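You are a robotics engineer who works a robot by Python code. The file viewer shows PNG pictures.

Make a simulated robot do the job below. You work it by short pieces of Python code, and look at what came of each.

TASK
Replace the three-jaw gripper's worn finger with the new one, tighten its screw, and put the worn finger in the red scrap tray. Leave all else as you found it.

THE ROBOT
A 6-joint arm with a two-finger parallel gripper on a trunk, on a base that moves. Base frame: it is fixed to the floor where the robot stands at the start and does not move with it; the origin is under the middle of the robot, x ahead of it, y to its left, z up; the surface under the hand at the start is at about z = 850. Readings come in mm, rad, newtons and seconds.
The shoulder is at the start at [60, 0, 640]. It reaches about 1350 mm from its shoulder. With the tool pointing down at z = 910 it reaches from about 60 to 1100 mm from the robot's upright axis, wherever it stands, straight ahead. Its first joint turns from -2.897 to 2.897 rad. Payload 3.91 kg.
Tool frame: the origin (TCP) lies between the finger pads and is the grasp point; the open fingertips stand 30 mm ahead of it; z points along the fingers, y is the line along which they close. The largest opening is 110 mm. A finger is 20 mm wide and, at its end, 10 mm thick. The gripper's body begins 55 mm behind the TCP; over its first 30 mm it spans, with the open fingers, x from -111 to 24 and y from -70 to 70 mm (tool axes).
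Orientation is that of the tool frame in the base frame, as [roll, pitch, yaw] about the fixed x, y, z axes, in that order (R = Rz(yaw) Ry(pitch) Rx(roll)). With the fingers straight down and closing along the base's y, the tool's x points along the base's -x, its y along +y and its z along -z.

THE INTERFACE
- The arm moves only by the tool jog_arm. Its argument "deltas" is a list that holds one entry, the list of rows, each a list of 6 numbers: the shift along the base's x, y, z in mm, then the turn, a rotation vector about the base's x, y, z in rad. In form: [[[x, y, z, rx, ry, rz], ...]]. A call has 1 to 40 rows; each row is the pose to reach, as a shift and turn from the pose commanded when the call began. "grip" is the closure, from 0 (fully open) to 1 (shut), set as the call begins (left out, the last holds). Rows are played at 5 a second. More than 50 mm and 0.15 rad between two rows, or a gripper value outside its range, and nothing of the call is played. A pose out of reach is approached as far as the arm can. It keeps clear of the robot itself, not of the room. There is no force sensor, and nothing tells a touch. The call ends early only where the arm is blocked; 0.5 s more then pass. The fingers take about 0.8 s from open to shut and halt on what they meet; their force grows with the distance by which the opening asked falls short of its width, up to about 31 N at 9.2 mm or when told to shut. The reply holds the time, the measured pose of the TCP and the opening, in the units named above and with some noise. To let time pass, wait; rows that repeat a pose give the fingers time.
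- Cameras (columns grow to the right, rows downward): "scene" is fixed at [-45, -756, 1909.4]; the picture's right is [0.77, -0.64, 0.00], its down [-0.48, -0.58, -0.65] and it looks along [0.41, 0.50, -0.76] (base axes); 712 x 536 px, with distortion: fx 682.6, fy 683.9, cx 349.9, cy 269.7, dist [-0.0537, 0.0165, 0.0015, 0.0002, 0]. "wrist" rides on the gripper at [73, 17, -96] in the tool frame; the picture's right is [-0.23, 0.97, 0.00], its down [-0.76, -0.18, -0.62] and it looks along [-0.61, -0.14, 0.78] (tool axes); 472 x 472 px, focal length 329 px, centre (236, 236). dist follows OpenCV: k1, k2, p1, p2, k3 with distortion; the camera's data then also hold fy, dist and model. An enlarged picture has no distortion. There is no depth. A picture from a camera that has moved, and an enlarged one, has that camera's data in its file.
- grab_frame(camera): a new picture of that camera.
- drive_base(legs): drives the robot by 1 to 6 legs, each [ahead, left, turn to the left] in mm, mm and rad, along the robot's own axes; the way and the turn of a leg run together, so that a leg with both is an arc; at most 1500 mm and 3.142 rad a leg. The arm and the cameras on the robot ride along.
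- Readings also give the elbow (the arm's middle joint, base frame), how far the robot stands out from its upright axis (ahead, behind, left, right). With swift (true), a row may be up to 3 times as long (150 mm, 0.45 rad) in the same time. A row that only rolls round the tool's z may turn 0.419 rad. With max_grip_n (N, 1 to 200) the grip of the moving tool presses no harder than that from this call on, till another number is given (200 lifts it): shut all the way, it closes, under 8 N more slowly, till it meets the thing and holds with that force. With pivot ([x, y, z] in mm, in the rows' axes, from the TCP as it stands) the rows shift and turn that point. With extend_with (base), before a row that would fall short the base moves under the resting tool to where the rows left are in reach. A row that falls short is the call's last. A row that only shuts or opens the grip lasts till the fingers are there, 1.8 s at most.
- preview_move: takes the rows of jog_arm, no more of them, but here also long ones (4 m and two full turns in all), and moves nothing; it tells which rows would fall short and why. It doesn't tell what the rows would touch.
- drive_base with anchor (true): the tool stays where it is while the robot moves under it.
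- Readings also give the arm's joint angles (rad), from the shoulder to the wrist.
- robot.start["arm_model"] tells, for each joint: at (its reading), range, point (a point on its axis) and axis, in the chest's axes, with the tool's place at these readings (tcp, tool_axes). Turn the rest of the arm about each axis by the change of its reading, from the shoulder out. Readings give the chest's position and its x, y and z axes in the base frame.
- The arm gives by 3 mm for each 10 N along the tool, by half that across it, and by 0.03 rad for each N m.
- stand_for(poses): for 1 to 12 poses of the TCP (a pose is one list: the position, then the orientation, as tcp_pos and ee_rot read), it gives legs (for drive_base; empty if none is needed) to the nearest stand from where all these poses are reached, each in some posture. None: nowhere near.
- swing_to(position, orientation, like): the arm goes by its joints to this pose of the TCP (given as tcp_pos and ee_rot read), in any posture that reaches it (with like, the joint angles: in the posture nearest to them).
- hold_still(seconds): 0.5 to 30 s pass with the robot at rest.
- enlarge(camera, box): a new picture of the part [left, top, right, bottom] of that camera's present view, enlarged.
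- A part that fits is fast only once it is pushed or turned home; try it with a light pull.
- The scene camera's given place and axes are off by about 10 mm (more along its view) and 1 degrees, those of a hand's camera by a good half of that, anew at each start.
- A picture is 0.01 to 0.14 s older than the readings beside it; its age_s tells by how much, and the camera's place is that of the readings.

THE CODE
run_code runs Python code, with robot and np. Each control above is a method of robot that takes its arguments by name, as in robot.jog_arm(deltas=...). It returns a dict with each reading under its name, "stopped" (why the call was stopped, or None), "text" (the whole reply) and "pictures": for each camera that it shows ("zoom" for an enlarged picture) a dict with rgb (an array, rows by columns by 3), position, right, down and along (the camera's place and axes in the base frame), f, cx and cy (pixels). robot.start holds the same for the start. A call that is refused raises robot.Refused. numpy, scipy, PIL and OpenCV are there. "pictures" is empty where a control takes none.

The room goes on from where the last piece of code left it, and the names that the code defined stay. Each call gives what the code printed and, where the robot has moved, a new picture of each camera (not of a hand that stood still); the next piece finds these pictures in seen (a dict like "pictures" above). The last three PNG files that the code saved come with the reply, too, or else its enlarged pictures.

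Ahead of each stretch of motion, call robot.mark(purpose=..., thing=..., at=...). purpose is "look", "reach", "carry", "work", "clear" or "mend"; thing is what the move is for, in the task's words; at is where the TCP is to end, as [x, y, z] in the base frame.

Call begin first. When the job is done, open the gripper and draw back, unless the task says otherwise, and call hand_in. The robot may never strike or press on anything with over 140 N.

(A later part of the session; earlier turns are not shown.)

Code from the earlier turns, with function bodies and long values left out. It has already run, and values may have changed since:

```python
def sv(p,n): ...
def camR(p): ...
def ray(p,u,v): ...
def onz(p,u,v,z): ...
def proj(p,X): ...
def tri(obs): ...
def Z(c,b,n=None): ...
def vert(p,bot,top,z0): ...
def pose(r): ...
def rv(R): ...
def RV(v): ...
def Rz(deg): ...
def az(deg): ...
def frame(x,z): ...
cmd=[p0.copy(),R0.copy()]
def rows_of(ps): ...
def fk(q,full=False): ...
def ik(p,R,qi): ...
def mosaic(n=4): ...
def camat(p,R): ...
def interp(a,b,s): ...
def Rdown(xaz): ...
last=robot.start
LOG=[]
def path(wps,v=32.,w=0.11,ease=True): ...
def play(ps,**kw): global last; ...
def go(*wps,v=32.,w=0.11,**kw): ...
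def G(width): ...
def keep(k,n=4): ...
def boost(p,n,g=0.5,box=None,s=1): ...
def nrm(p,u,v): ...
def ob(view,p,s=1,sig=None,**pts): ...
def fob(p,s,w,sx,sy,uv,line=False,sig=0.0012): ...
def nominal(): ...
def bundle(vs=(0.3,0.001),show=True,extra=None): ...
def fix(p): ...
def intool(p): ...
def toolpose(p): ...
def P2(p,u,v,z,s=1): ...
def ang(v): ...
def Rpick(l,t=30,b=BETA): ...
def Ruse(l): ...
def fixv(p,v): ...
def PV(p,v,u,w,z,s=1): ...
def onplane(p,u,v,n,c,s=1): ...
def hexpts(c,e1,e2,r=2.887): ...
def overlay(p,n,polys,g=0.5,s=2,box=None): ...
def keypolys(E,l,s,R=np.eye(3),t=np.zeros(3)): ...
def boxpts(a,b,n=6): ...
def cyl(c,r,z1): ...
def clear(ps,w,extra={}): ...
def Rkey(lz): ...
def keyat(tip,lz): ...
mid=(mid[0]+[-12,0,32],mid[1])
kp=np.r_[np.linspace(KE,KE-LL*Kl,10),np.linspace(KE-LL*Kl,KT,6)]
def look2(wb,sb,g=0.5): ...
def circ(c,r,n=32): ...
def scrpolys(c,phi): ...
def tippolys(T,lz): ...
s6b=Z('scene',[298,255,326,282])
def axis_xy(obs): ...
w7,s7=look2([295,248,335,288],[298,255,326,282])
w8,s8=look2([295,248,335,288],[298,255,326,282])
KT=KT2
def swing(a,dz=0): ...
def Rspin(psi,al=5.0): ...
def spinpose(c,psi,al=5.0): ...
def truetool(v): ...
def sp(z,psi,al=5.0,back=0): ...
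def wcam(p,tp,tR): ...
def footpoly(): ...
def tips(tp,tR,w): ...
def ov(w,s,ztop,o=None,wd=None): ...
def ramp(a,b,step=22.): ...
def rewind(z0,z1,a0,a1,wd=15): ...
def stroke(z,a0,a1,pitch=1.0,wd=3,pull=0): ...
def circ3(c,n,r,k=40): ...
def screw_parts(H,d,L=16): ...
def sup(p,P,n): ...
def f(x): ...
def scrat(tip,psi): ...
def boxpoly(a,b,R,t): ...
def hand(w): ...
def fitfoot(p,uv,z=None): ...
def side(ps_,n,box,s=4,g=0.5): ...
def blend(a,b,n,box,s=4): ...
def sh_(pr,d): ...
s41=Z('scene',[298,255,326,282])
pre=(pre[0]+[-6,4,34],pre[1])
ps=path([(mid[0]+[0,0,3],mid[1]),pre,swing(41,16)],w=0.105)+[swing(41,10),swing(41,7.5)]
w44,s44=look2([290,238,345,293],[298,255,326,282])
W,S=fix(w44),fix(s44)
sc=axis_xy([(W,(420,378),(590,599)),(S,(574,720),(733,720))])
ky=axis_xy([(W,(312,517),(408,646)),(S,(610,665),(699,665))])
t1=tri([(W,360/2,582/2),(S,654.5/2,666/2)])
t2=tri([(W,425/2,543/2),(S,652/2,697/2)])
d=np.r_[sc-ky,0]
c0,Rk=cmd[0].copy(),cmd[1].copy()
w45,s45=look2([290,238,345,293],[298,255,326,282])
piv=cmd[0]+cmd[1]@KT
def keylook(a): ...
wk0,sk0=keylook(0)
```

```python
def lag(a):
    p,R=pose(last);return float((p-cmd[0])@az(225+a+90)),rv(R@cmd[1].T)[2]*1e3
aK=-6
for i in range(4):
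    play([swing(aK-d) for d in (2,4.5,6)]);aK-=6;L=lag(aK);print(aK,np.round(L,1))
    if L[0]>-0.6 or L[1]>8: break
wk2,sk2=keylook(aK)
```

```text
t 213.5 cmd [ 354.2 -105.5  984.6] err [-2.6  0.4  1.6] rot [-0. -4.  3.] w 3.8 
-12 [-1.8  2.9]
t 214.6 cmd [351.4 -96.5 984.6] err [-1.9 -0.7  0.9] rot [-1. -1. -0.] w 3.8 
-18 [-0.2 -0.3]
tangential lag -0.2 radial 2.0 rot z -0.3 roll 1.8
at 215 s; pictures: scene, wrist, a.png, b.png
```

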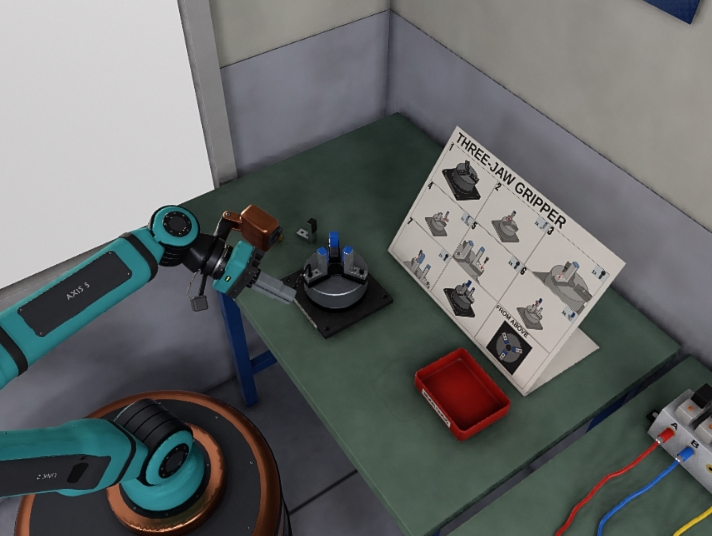

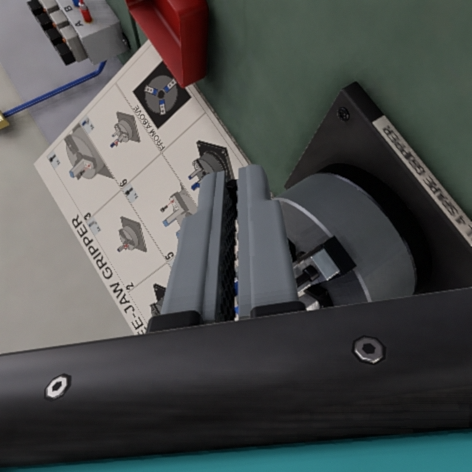

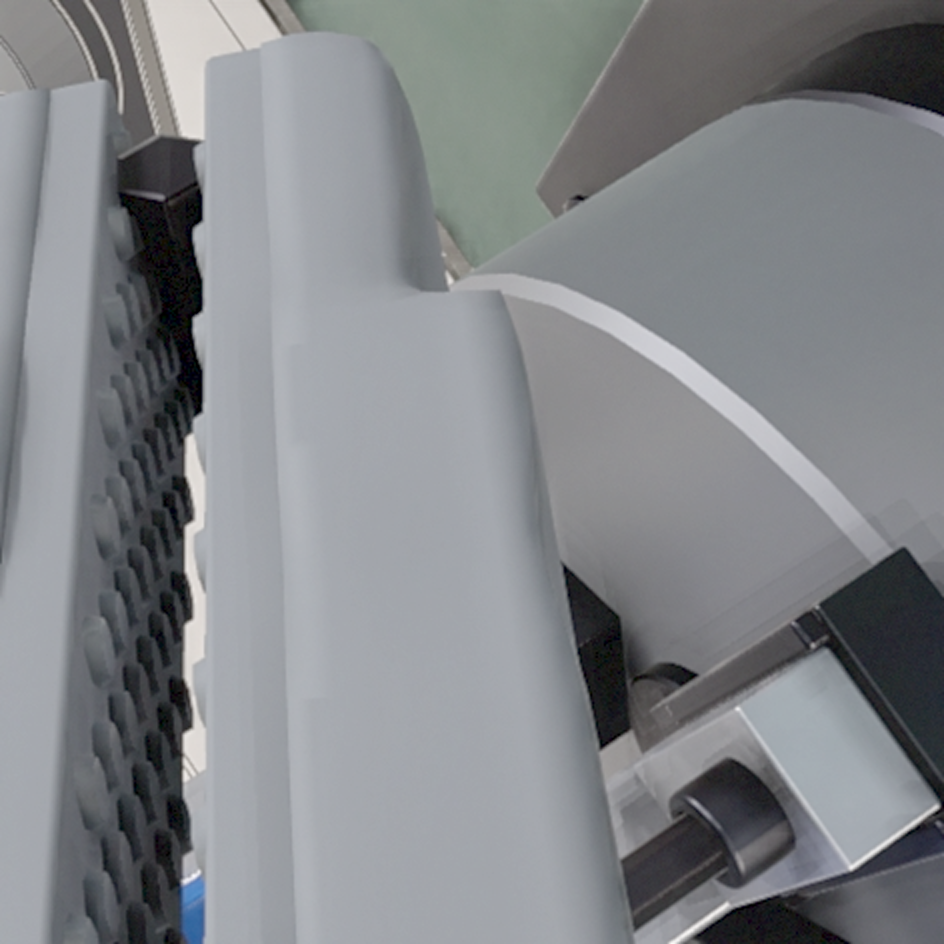

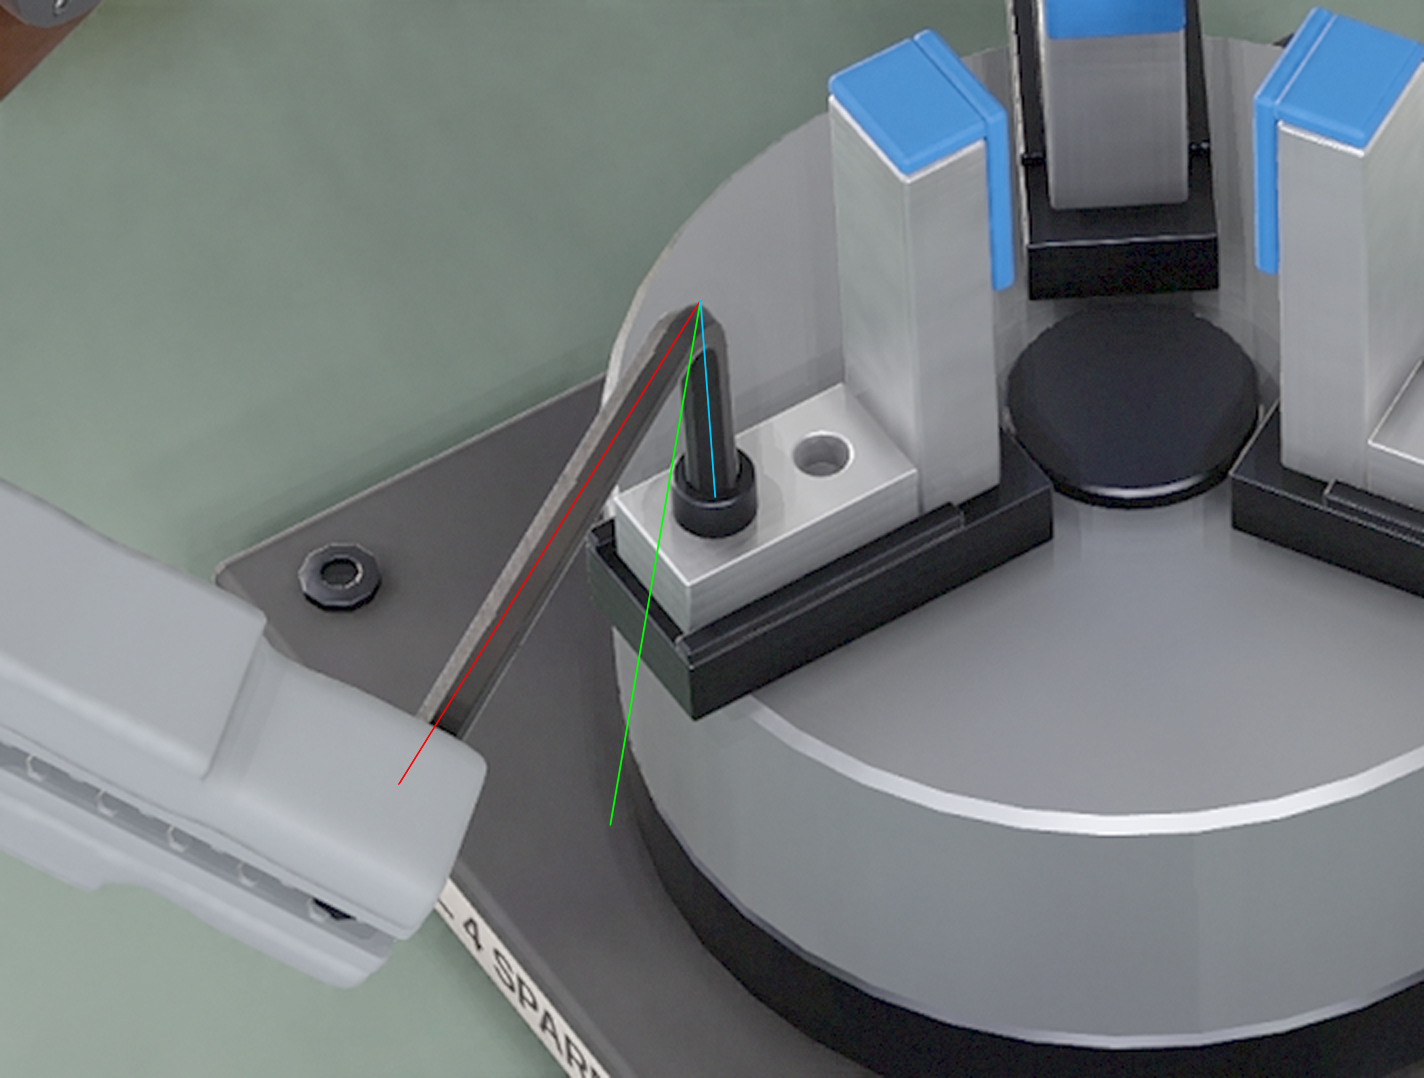

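```python
for i in range(4):
    play([swing(aK-d) for d in (2.5,5.5,7)]);aK-=7;L=lag(aK);print(aK,np.round(L,1))
    if L[0]>1.2 or L[1]>8: break
wk3,sk3=keylook(aK)
```

```text
t 215.8 cmd [349.4 -85.6 984.6] err [-3.3  0.3  1.3] rot [-2.  2. -1.] w 3.8 
-25 [-1.4 -1.1]
t 216.9 cmd [348.7 -74.6 984.6] err [-2.6 -0.7  2.2] rot [-0.  4.  0.] w 3.8 
-32 [0.1 0.3]
t 217.9 cmd [349.3 -63.6 984.6] err [-2.9  0.8  0.2] rot [-2.  5. -2.] w 3.8 
-39 [-1.1 -1.7]
t 218.9 cmd [351.3 -52.7 984.6] err [-2.3  0.3  1.4] rot [ 1.  4. -2.] w 3.8 
-46 [-0.3 -2.4]
tangential lag -0.3 radial 2.3 rot z -2.4 roll -0.6
at 219 s; pictures: scene, wrist, a.png, b.png
```

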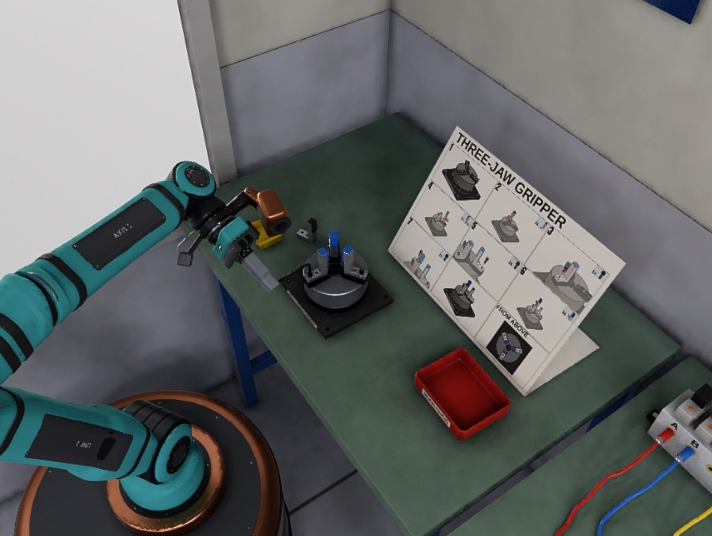

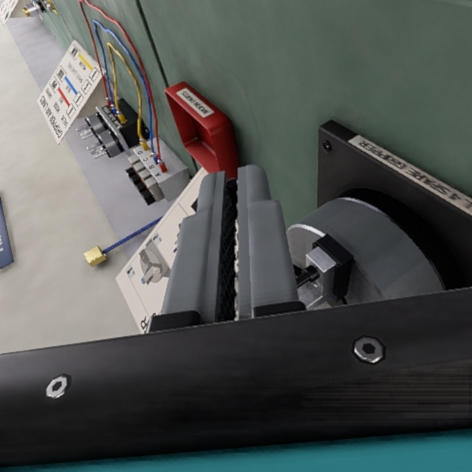

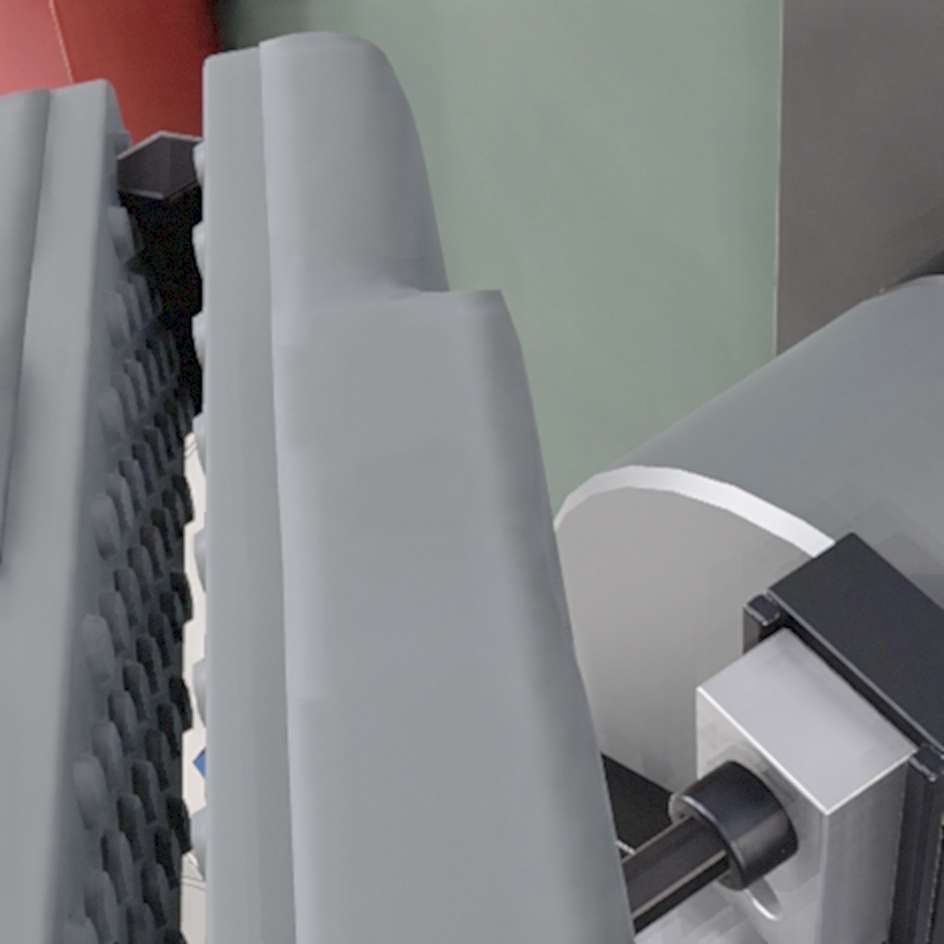

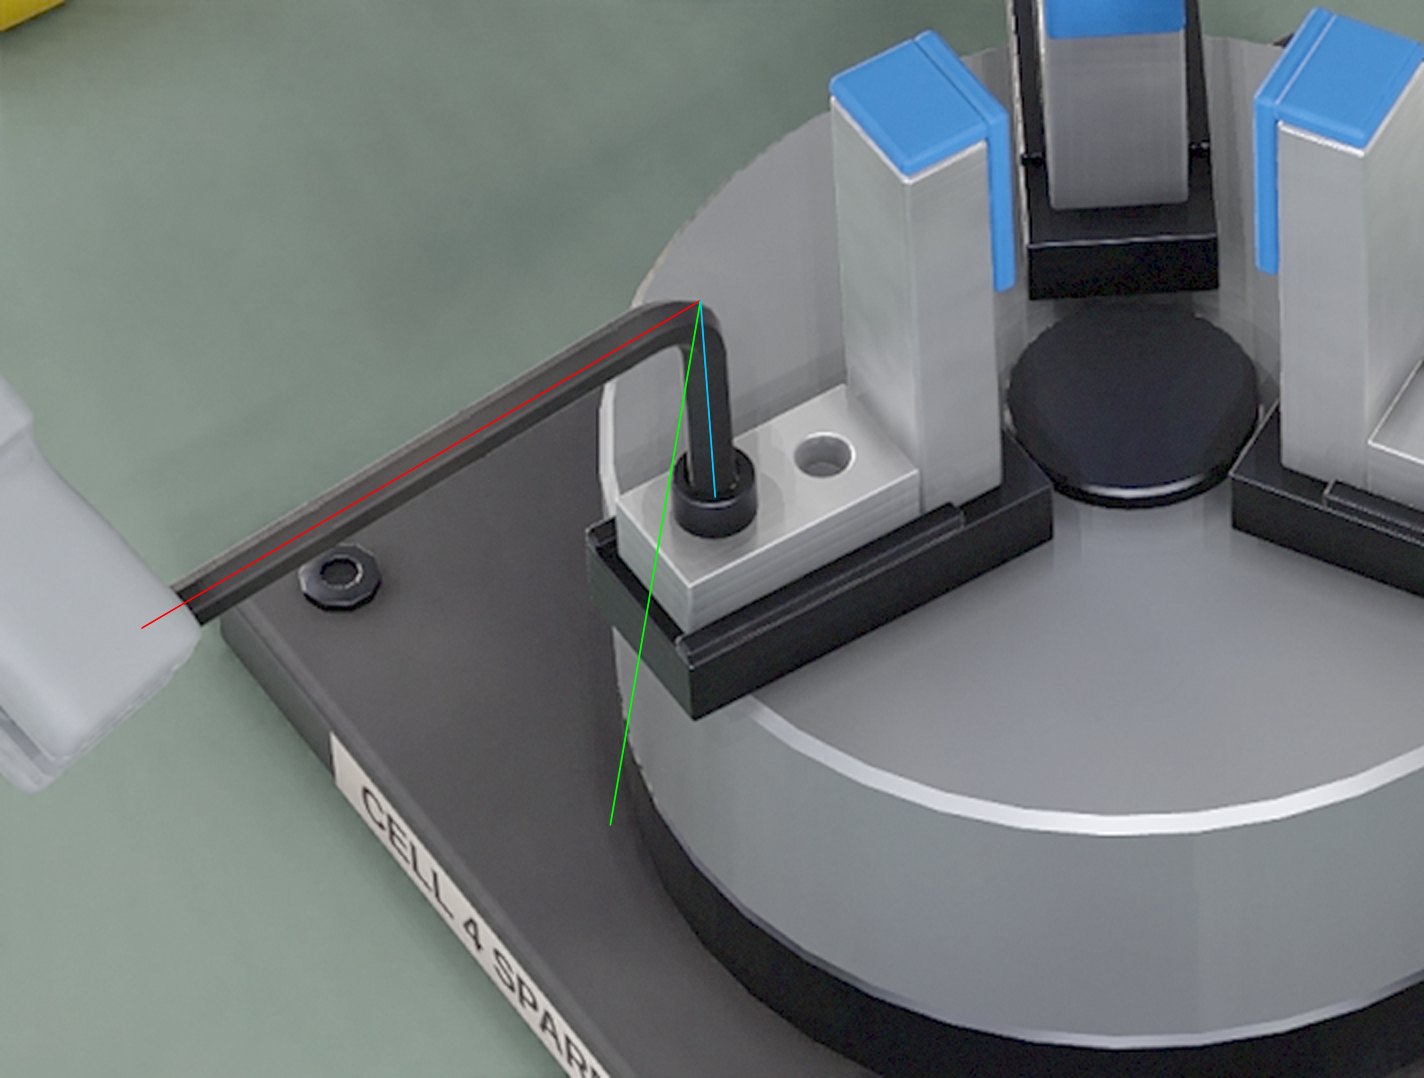

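```python
ps=[swing(a) for a in (-53,-60,-67,-74)]
print(robot.preview_move(deltas=[rows_of(ps)])['text']);print([clear([p],5)['copper'] for p in ps])
s46=Z('scene',[298,255,326,282]);side([s8,s45,s46],'a',[250,290,400,430],s=4)
blend(s8,s46,'b',[200,200,640,520],s=3)
blend(wk0,wk3,'c',[0,0,472,472],s=2)
```

```text
every row is in reach
[(67.1, 'p2', 0), (60.2, 'p2', 0), (53.4, 'p2', 0), (46.8, 'p2', 0)]
at 219 s; pictures: scene, wrist, a.png, b.png, c.png
```

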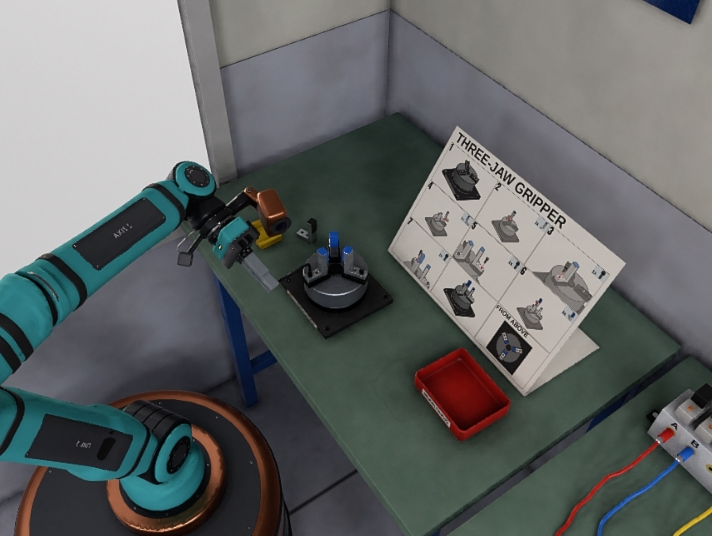

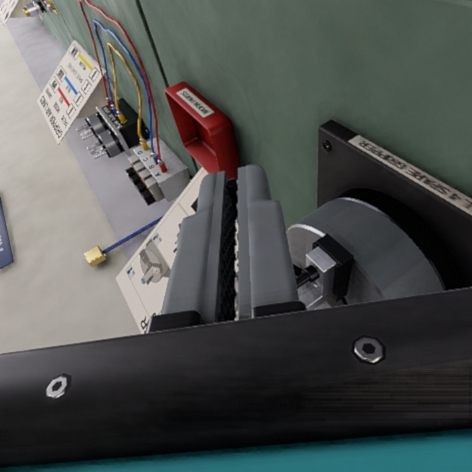

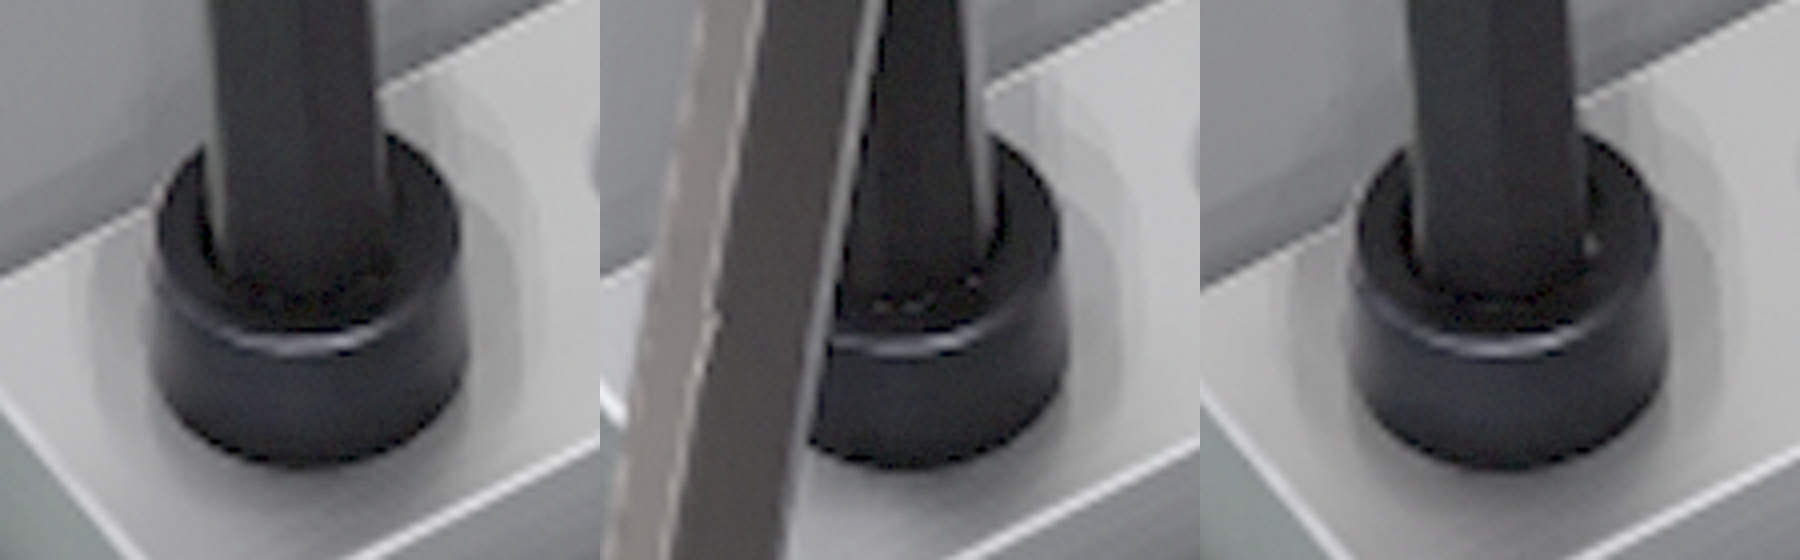

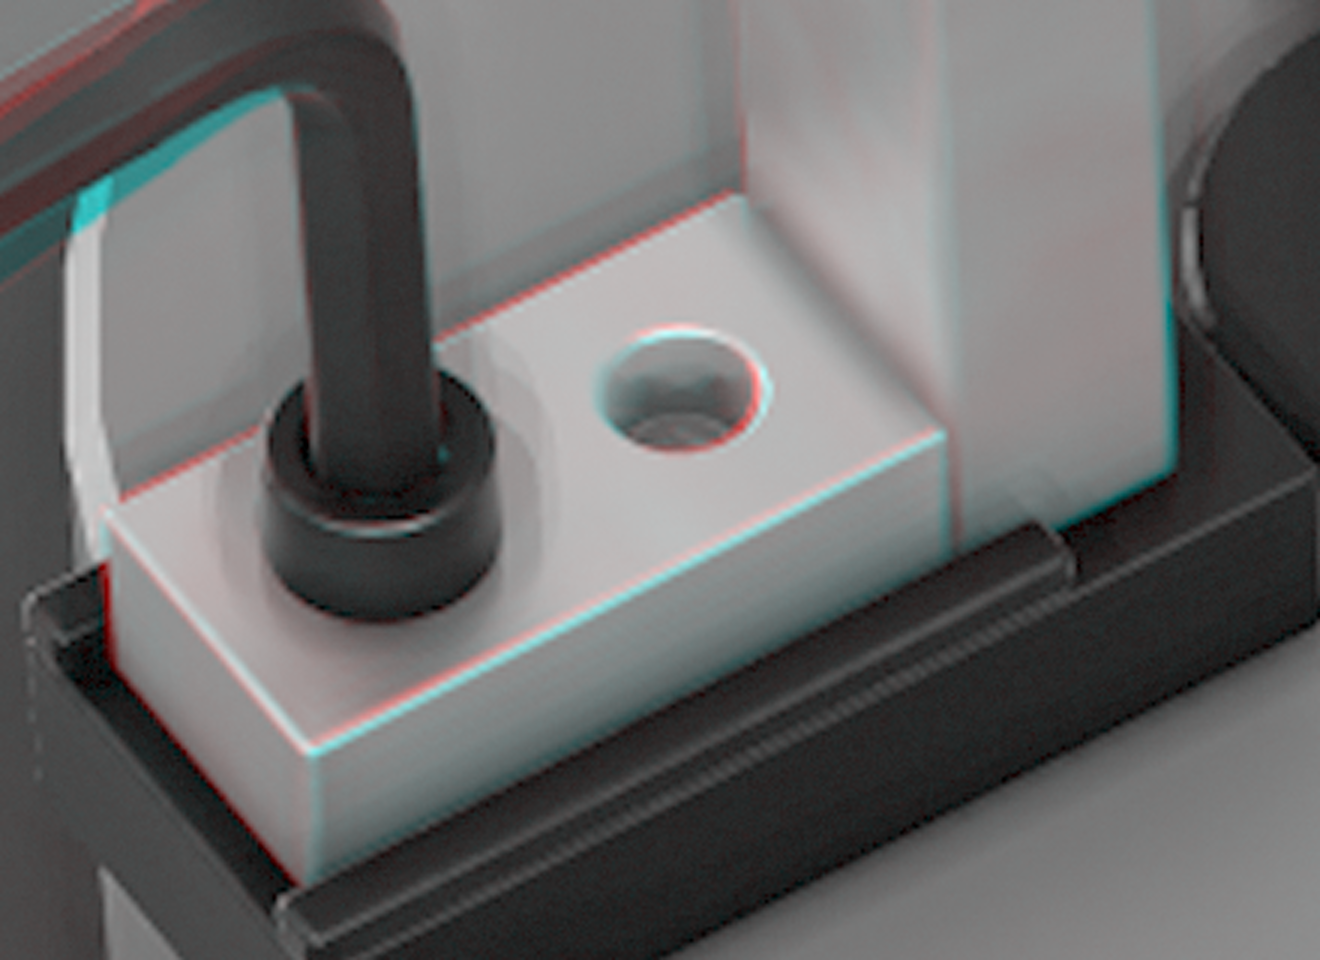

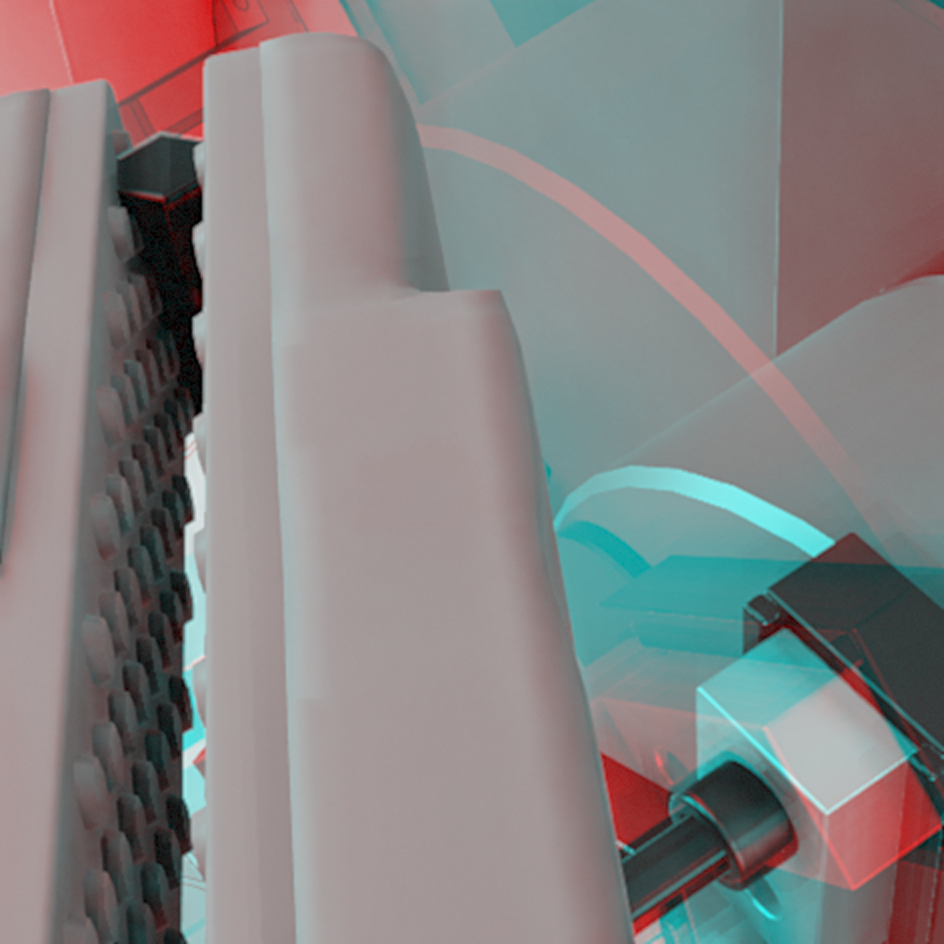

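```python
from scipy.ndimage import map_coordinates,gaussian_filter
def gray(p): return gaussian_filter((np.asarray(p['rgb']).astype(float).mean(2)/255)**.7,0.7)
def edge_r(p,c3,angs,r=5.0,dz=0):
    """radial offset (mm in image) of strongest dark->bright edge near a circle about c3"""
    F=fix(p);g=gray(p);c=proj(F,c3);sc_=F['f']/np.linalg.norm(c3-F['position']);out=[]
    for a in angs:
        q=proj(F,c3+r*az(a));q2=proj(F,c3+r*az(a+1));t=(q2-q)/np.linalg.norm(q2-q);n=np.array([t[1],-t[0]]);n*=np.sign(n@(q-c))
        s_=np.linspace(-1.0,1.0,81);v=np.mean([map_coordinates(g,((q+k_*t*sc_*.1)[None]+s_[:,None]*n*sc_-.5).T[::-1],order=3) for k_ in (-1,0,1)],0)
        lo,hi=v[:8].mean(),v[-8:].mean();out.append(s_[0]+2.0*np.mean(1-(v-lo)/(hi-lo)))
    return np.array(out)
C0=np.array([437.05,-72.55,0])
s46b=Z('scene',[298,255,326,282])
for n,p in dict(s6b=s6b,s7=s7,s8=s8,s41=s41,s44=s44,s45=s45,s46=s46,s46b=s46b).items():
    print(n,'bottom',edge_r(p,C0+[0,0,939.5],np.arange(232,275,4)).mean().round(3),'top right',edge_r(p,C0+[0,0,944.9],np.arange(-15,8,3),4.8).mean().round(3))
```

```text
s6b bottom -0.039 top right 0.03
s7 bottom -0.038 top right 0.018
s8 bottom -0.05 top right 0.018
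s41 bottom 0.001 top right 0.0
s44 bottom 0.021 top right 0.018
s45 bottom 0.013 top right 0.005
s46 bottom 0.01 top right -0.018
s46b bottom 0.009 top right -0.016
at 219 s; pictures: 367_zoom.png
```

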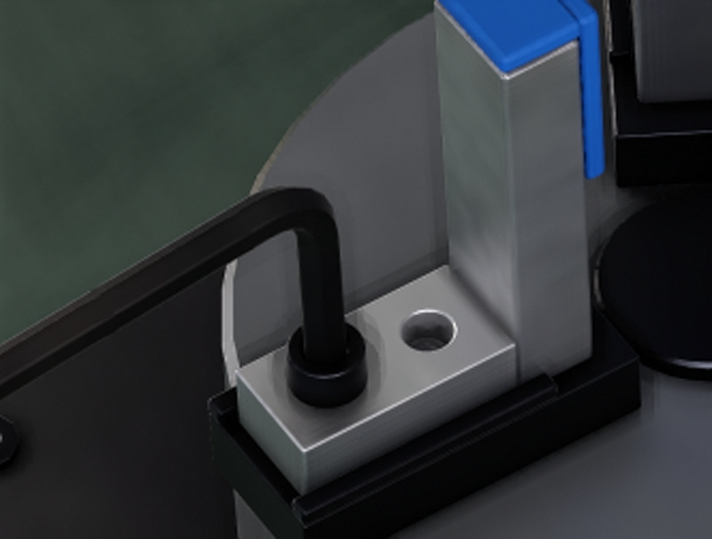

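```python
for i in range(3):
    play([swing(aK-d,-0.15) for d in (2.5,5.5,7)]);aK-=7;L=lag(aK);print(aK,np.round(L,1))
    if L[0]>2.0 or L[1]>8: break
wk4,sk4=keylook(aK)
s47=Z('scene',[298,255,326,282]);side([s8,s46,s47],'c',[250,290,400,430],s=4)
p=s47;print('bottom',edge_r(p,C0+[0,0,939.5],np.arange(232,275,4)).mean().round(3),'top right',edge_r(p,C0+[0,0,944.9],np.arange(-15,8,3),4.8).mean().round(3))
```

```text
t 219.9 cmd [354.6 -42.2 984.5] err [-1.6  1.3  2. ] rot [-1.  8. -7.] w 3.8 
-53 [-1.1 -7.4]
t 221.1 cmd [359.1 -32.1 984.5] err [-2.8  1.6  2.2] rot [ 0.  8. -9.] w 3.8 
-60 [-0.8 -9.4]
t 222.0 cmd [364.8 -22.7 984.5] err [-2.8  0.2  0.7] rot [-2.  4. -5.] w 3.8 
-67 [ 0.9 -5.4]
tangential lag 0.9 radial 2.7 rot z -5.4 roll 3.2
bottom 0.009 top right -0.006
at 222 s; pictures: scene, wrist, a.png, b.png, c.png
```

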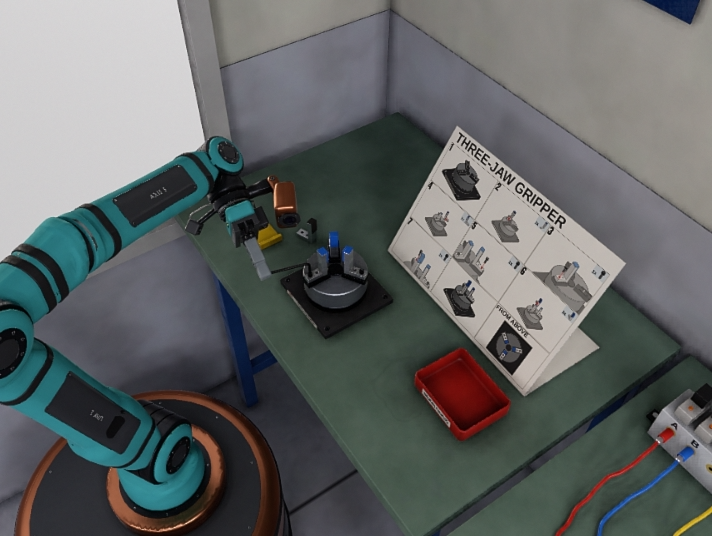

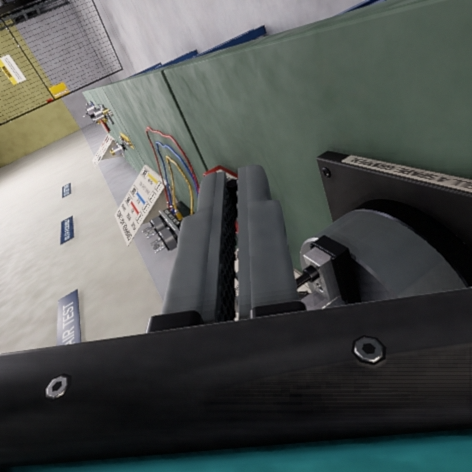

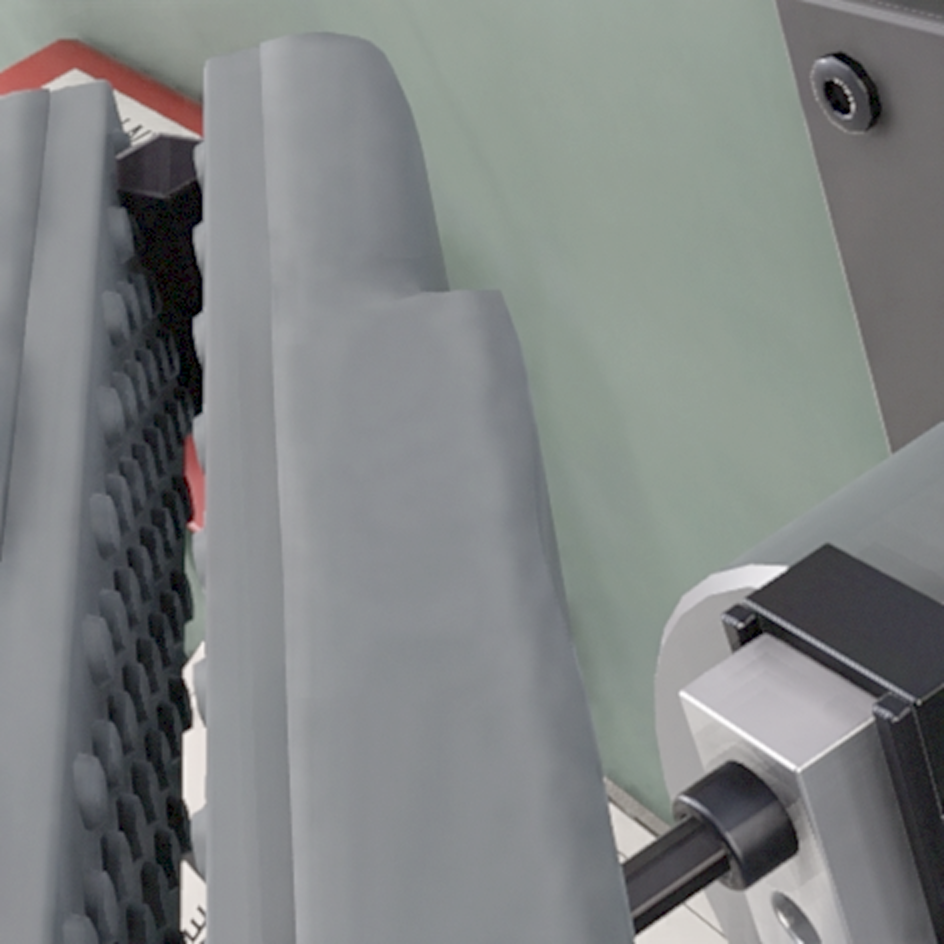

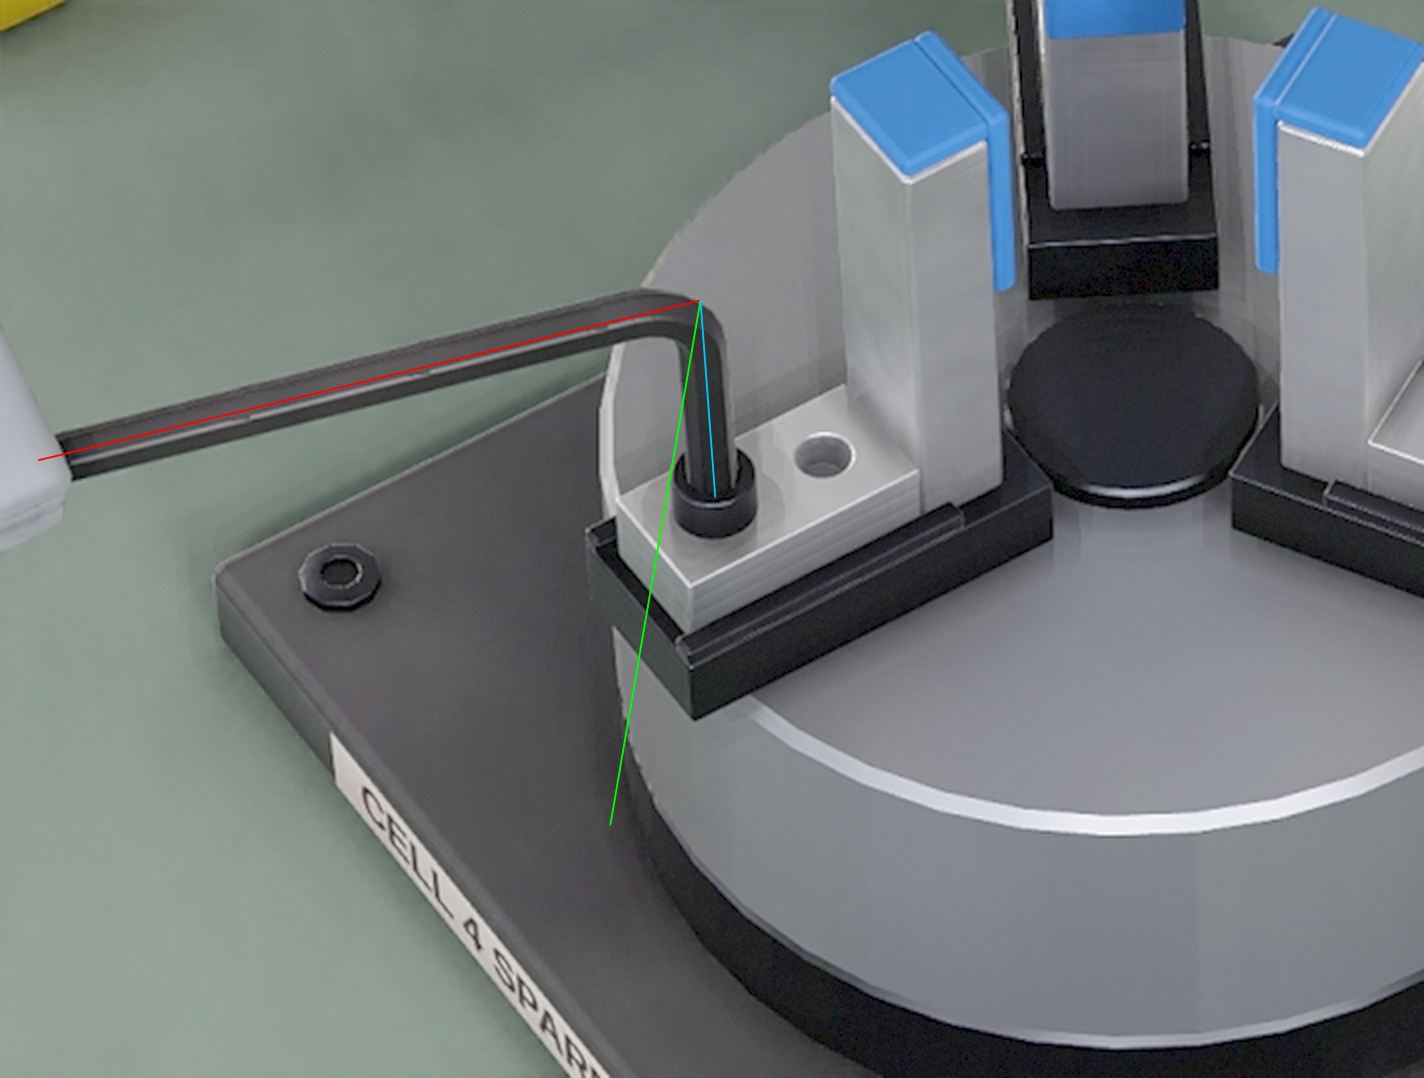

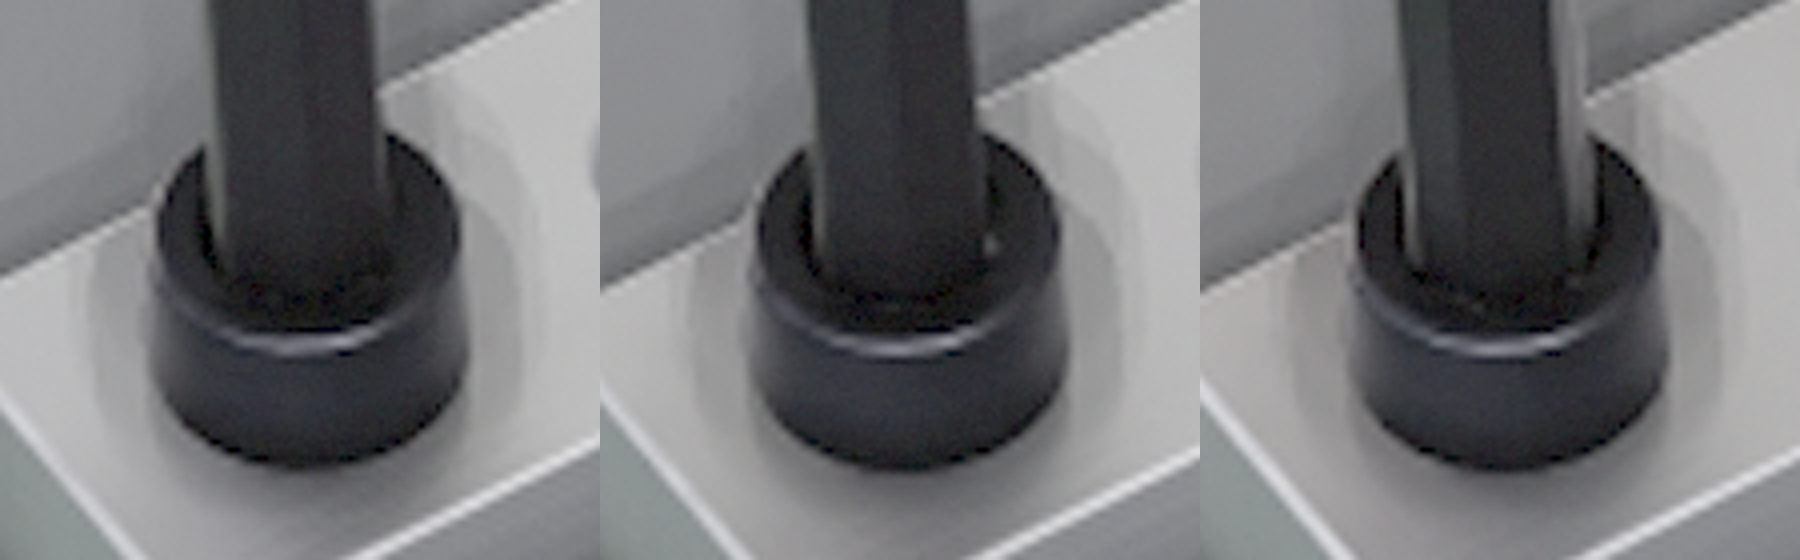

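```python
import inspect
w,s=keylook(aK)
p=robot.grab_frame(camera='scene')['pictures']['scene'];sv(p,'c.png')
print(LOG[-8:][0][0])
for c,R,p,Rm,w_ in LOG[-14:]:
    print(c.round(1),(p-c).round(1),(rv(Rm@R.T)*1e3).round(0),w_)
```

```text
tangential lag 0.9 radial 2.7 rot z -5.4 roll 3.2
[351.414 -96.491 984.631]
[457.3 202.8 885.7] [-2.3  1.3 -1. ] [ 1. -1. -6.] 3.8
[452.3 197.8 945.7] [-1.4  1.2  0.5] [ 0.  1. -3.] 3.8
[ 362.8 -122.7  991.6] [-3.   1.4  0.3] [ 2. -1. -3.] 3.8
[ 362.6 -122.5  984.6] [-2.8  1.1  1. ] [ 5.  0. -2.] 3.8
[ 357.9 -114.2  984.6] [-1.9  0.6  0.6] [-1. -3.  0.] 3.8
[ 354.2 -105.5  984.6] [-2.6  0.4  1.6] [-0. -4.  3.] 3.8
[351.4 -96.5 984.6] [-1.9 -0.7  0.9] [-1. -1. -0.] 3.8
[349.4 -85.6 984.6] [-3.3  0.3  1.3] [-2.  2. -1.] 3.8
[348.7 -74.6 984.6] [-2.6 -0.7  2.2] [-0.  4.  0.] 3.8
[349.3 -63.6 984.6] [-2.9  0.8  0.2] [-2.  5. -2.] 3.8
[351.3 -52.7 984.6] [-2.3  0.3  1.4] [ 1.  4. -2.] 3.8
[354.6 -42.2 984.5] [-1.6  1.3  2. ] [-1.  8. -7.] 3.8
[359.1 -32.1 984.5] [-2.8  1.6  2.2] [ 0.  8. -9.] 3.8
[364.8 -22.7 984.5] [-2.8  0.2  0.7] [-2.  4. -5.] 3.8
at 222 s; pictures: a.png, b.png, c.png
```

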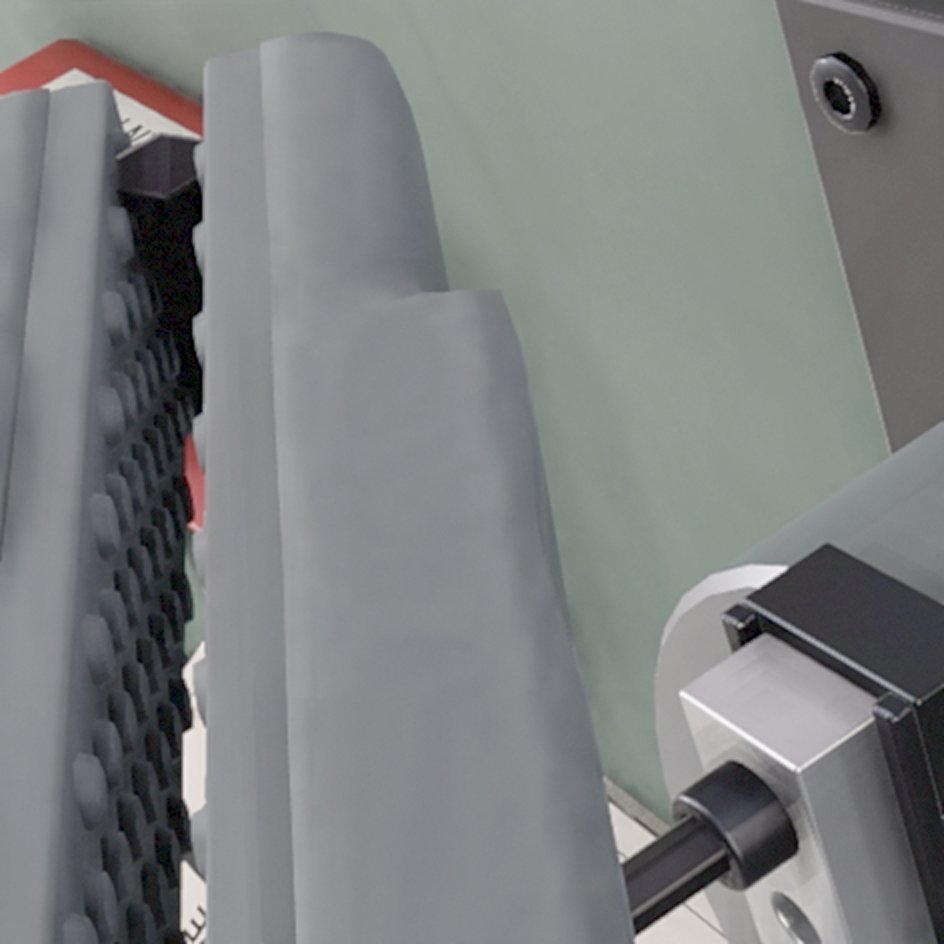

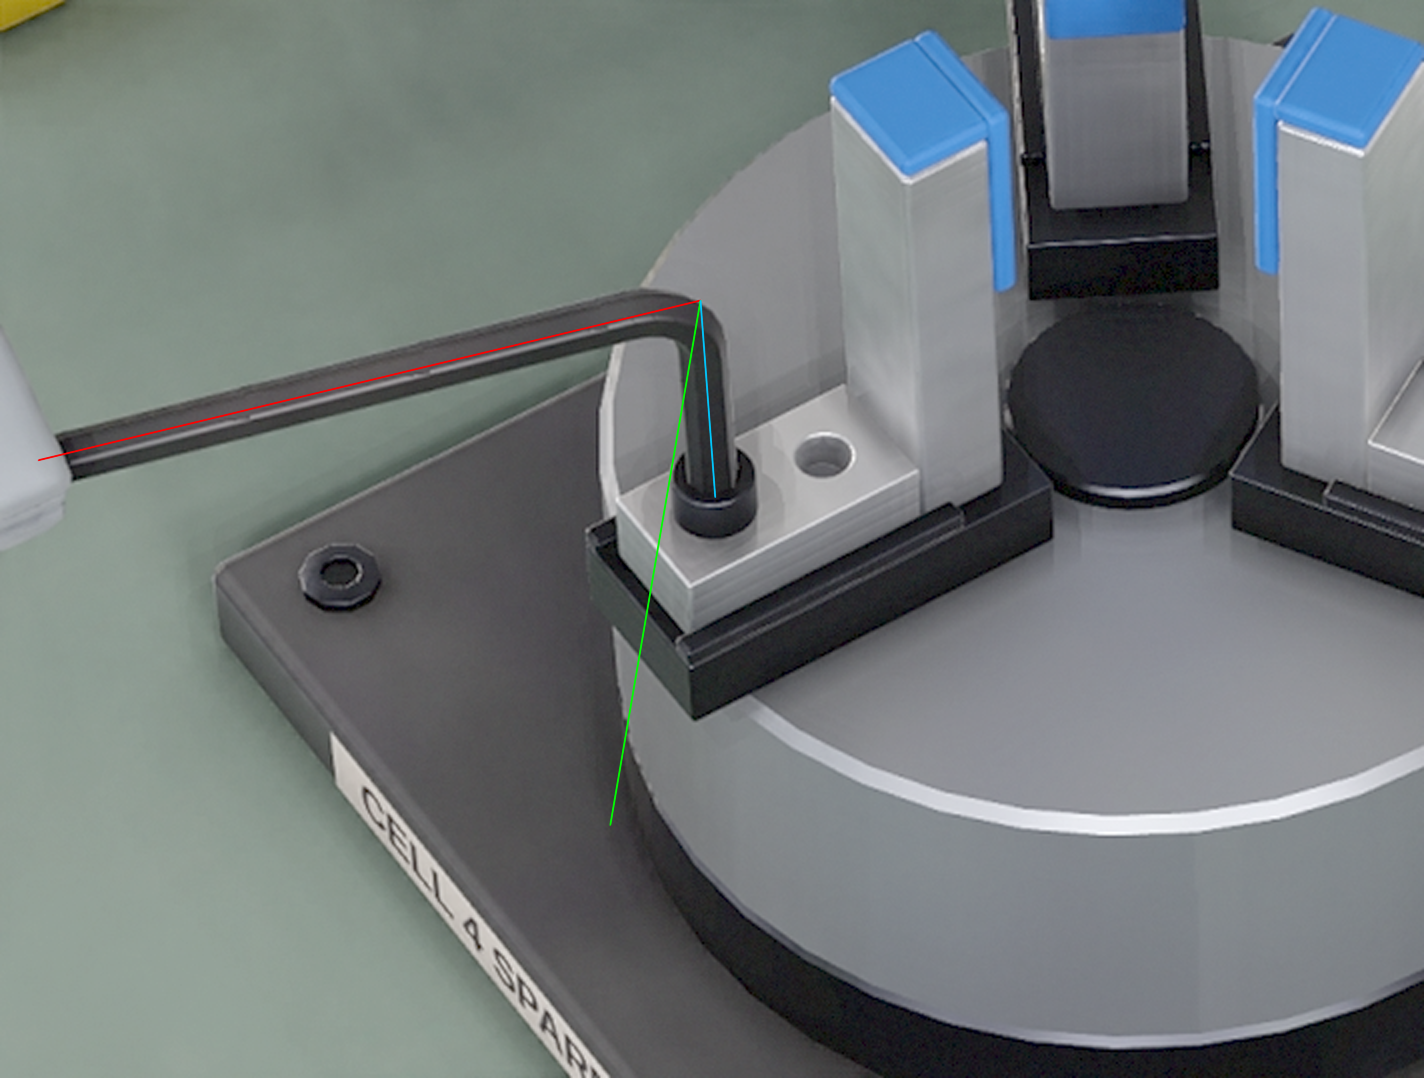

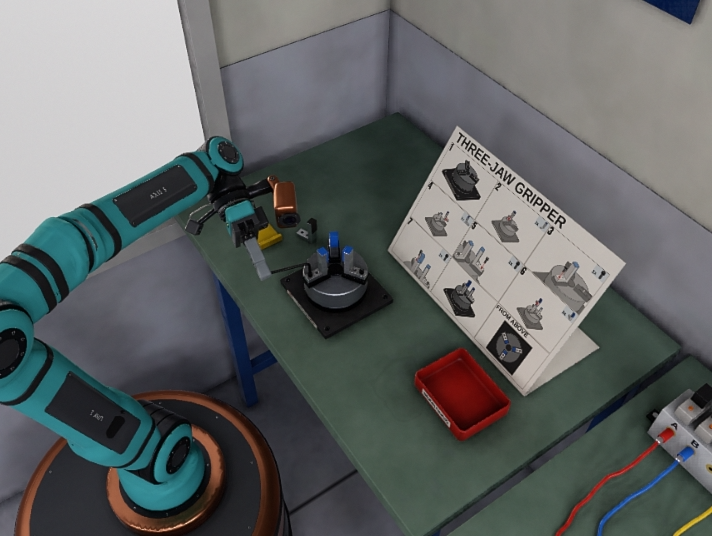

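```python
a=Z('scene',[385,120,630,400],'a.png'[:-4])
b=Z('scene',[395,225,505,330],'b')
c=Z('scene',[485,240,615,380],'c')
```

```text
at 222 s; pictures: a.png, b.png, c.png
```

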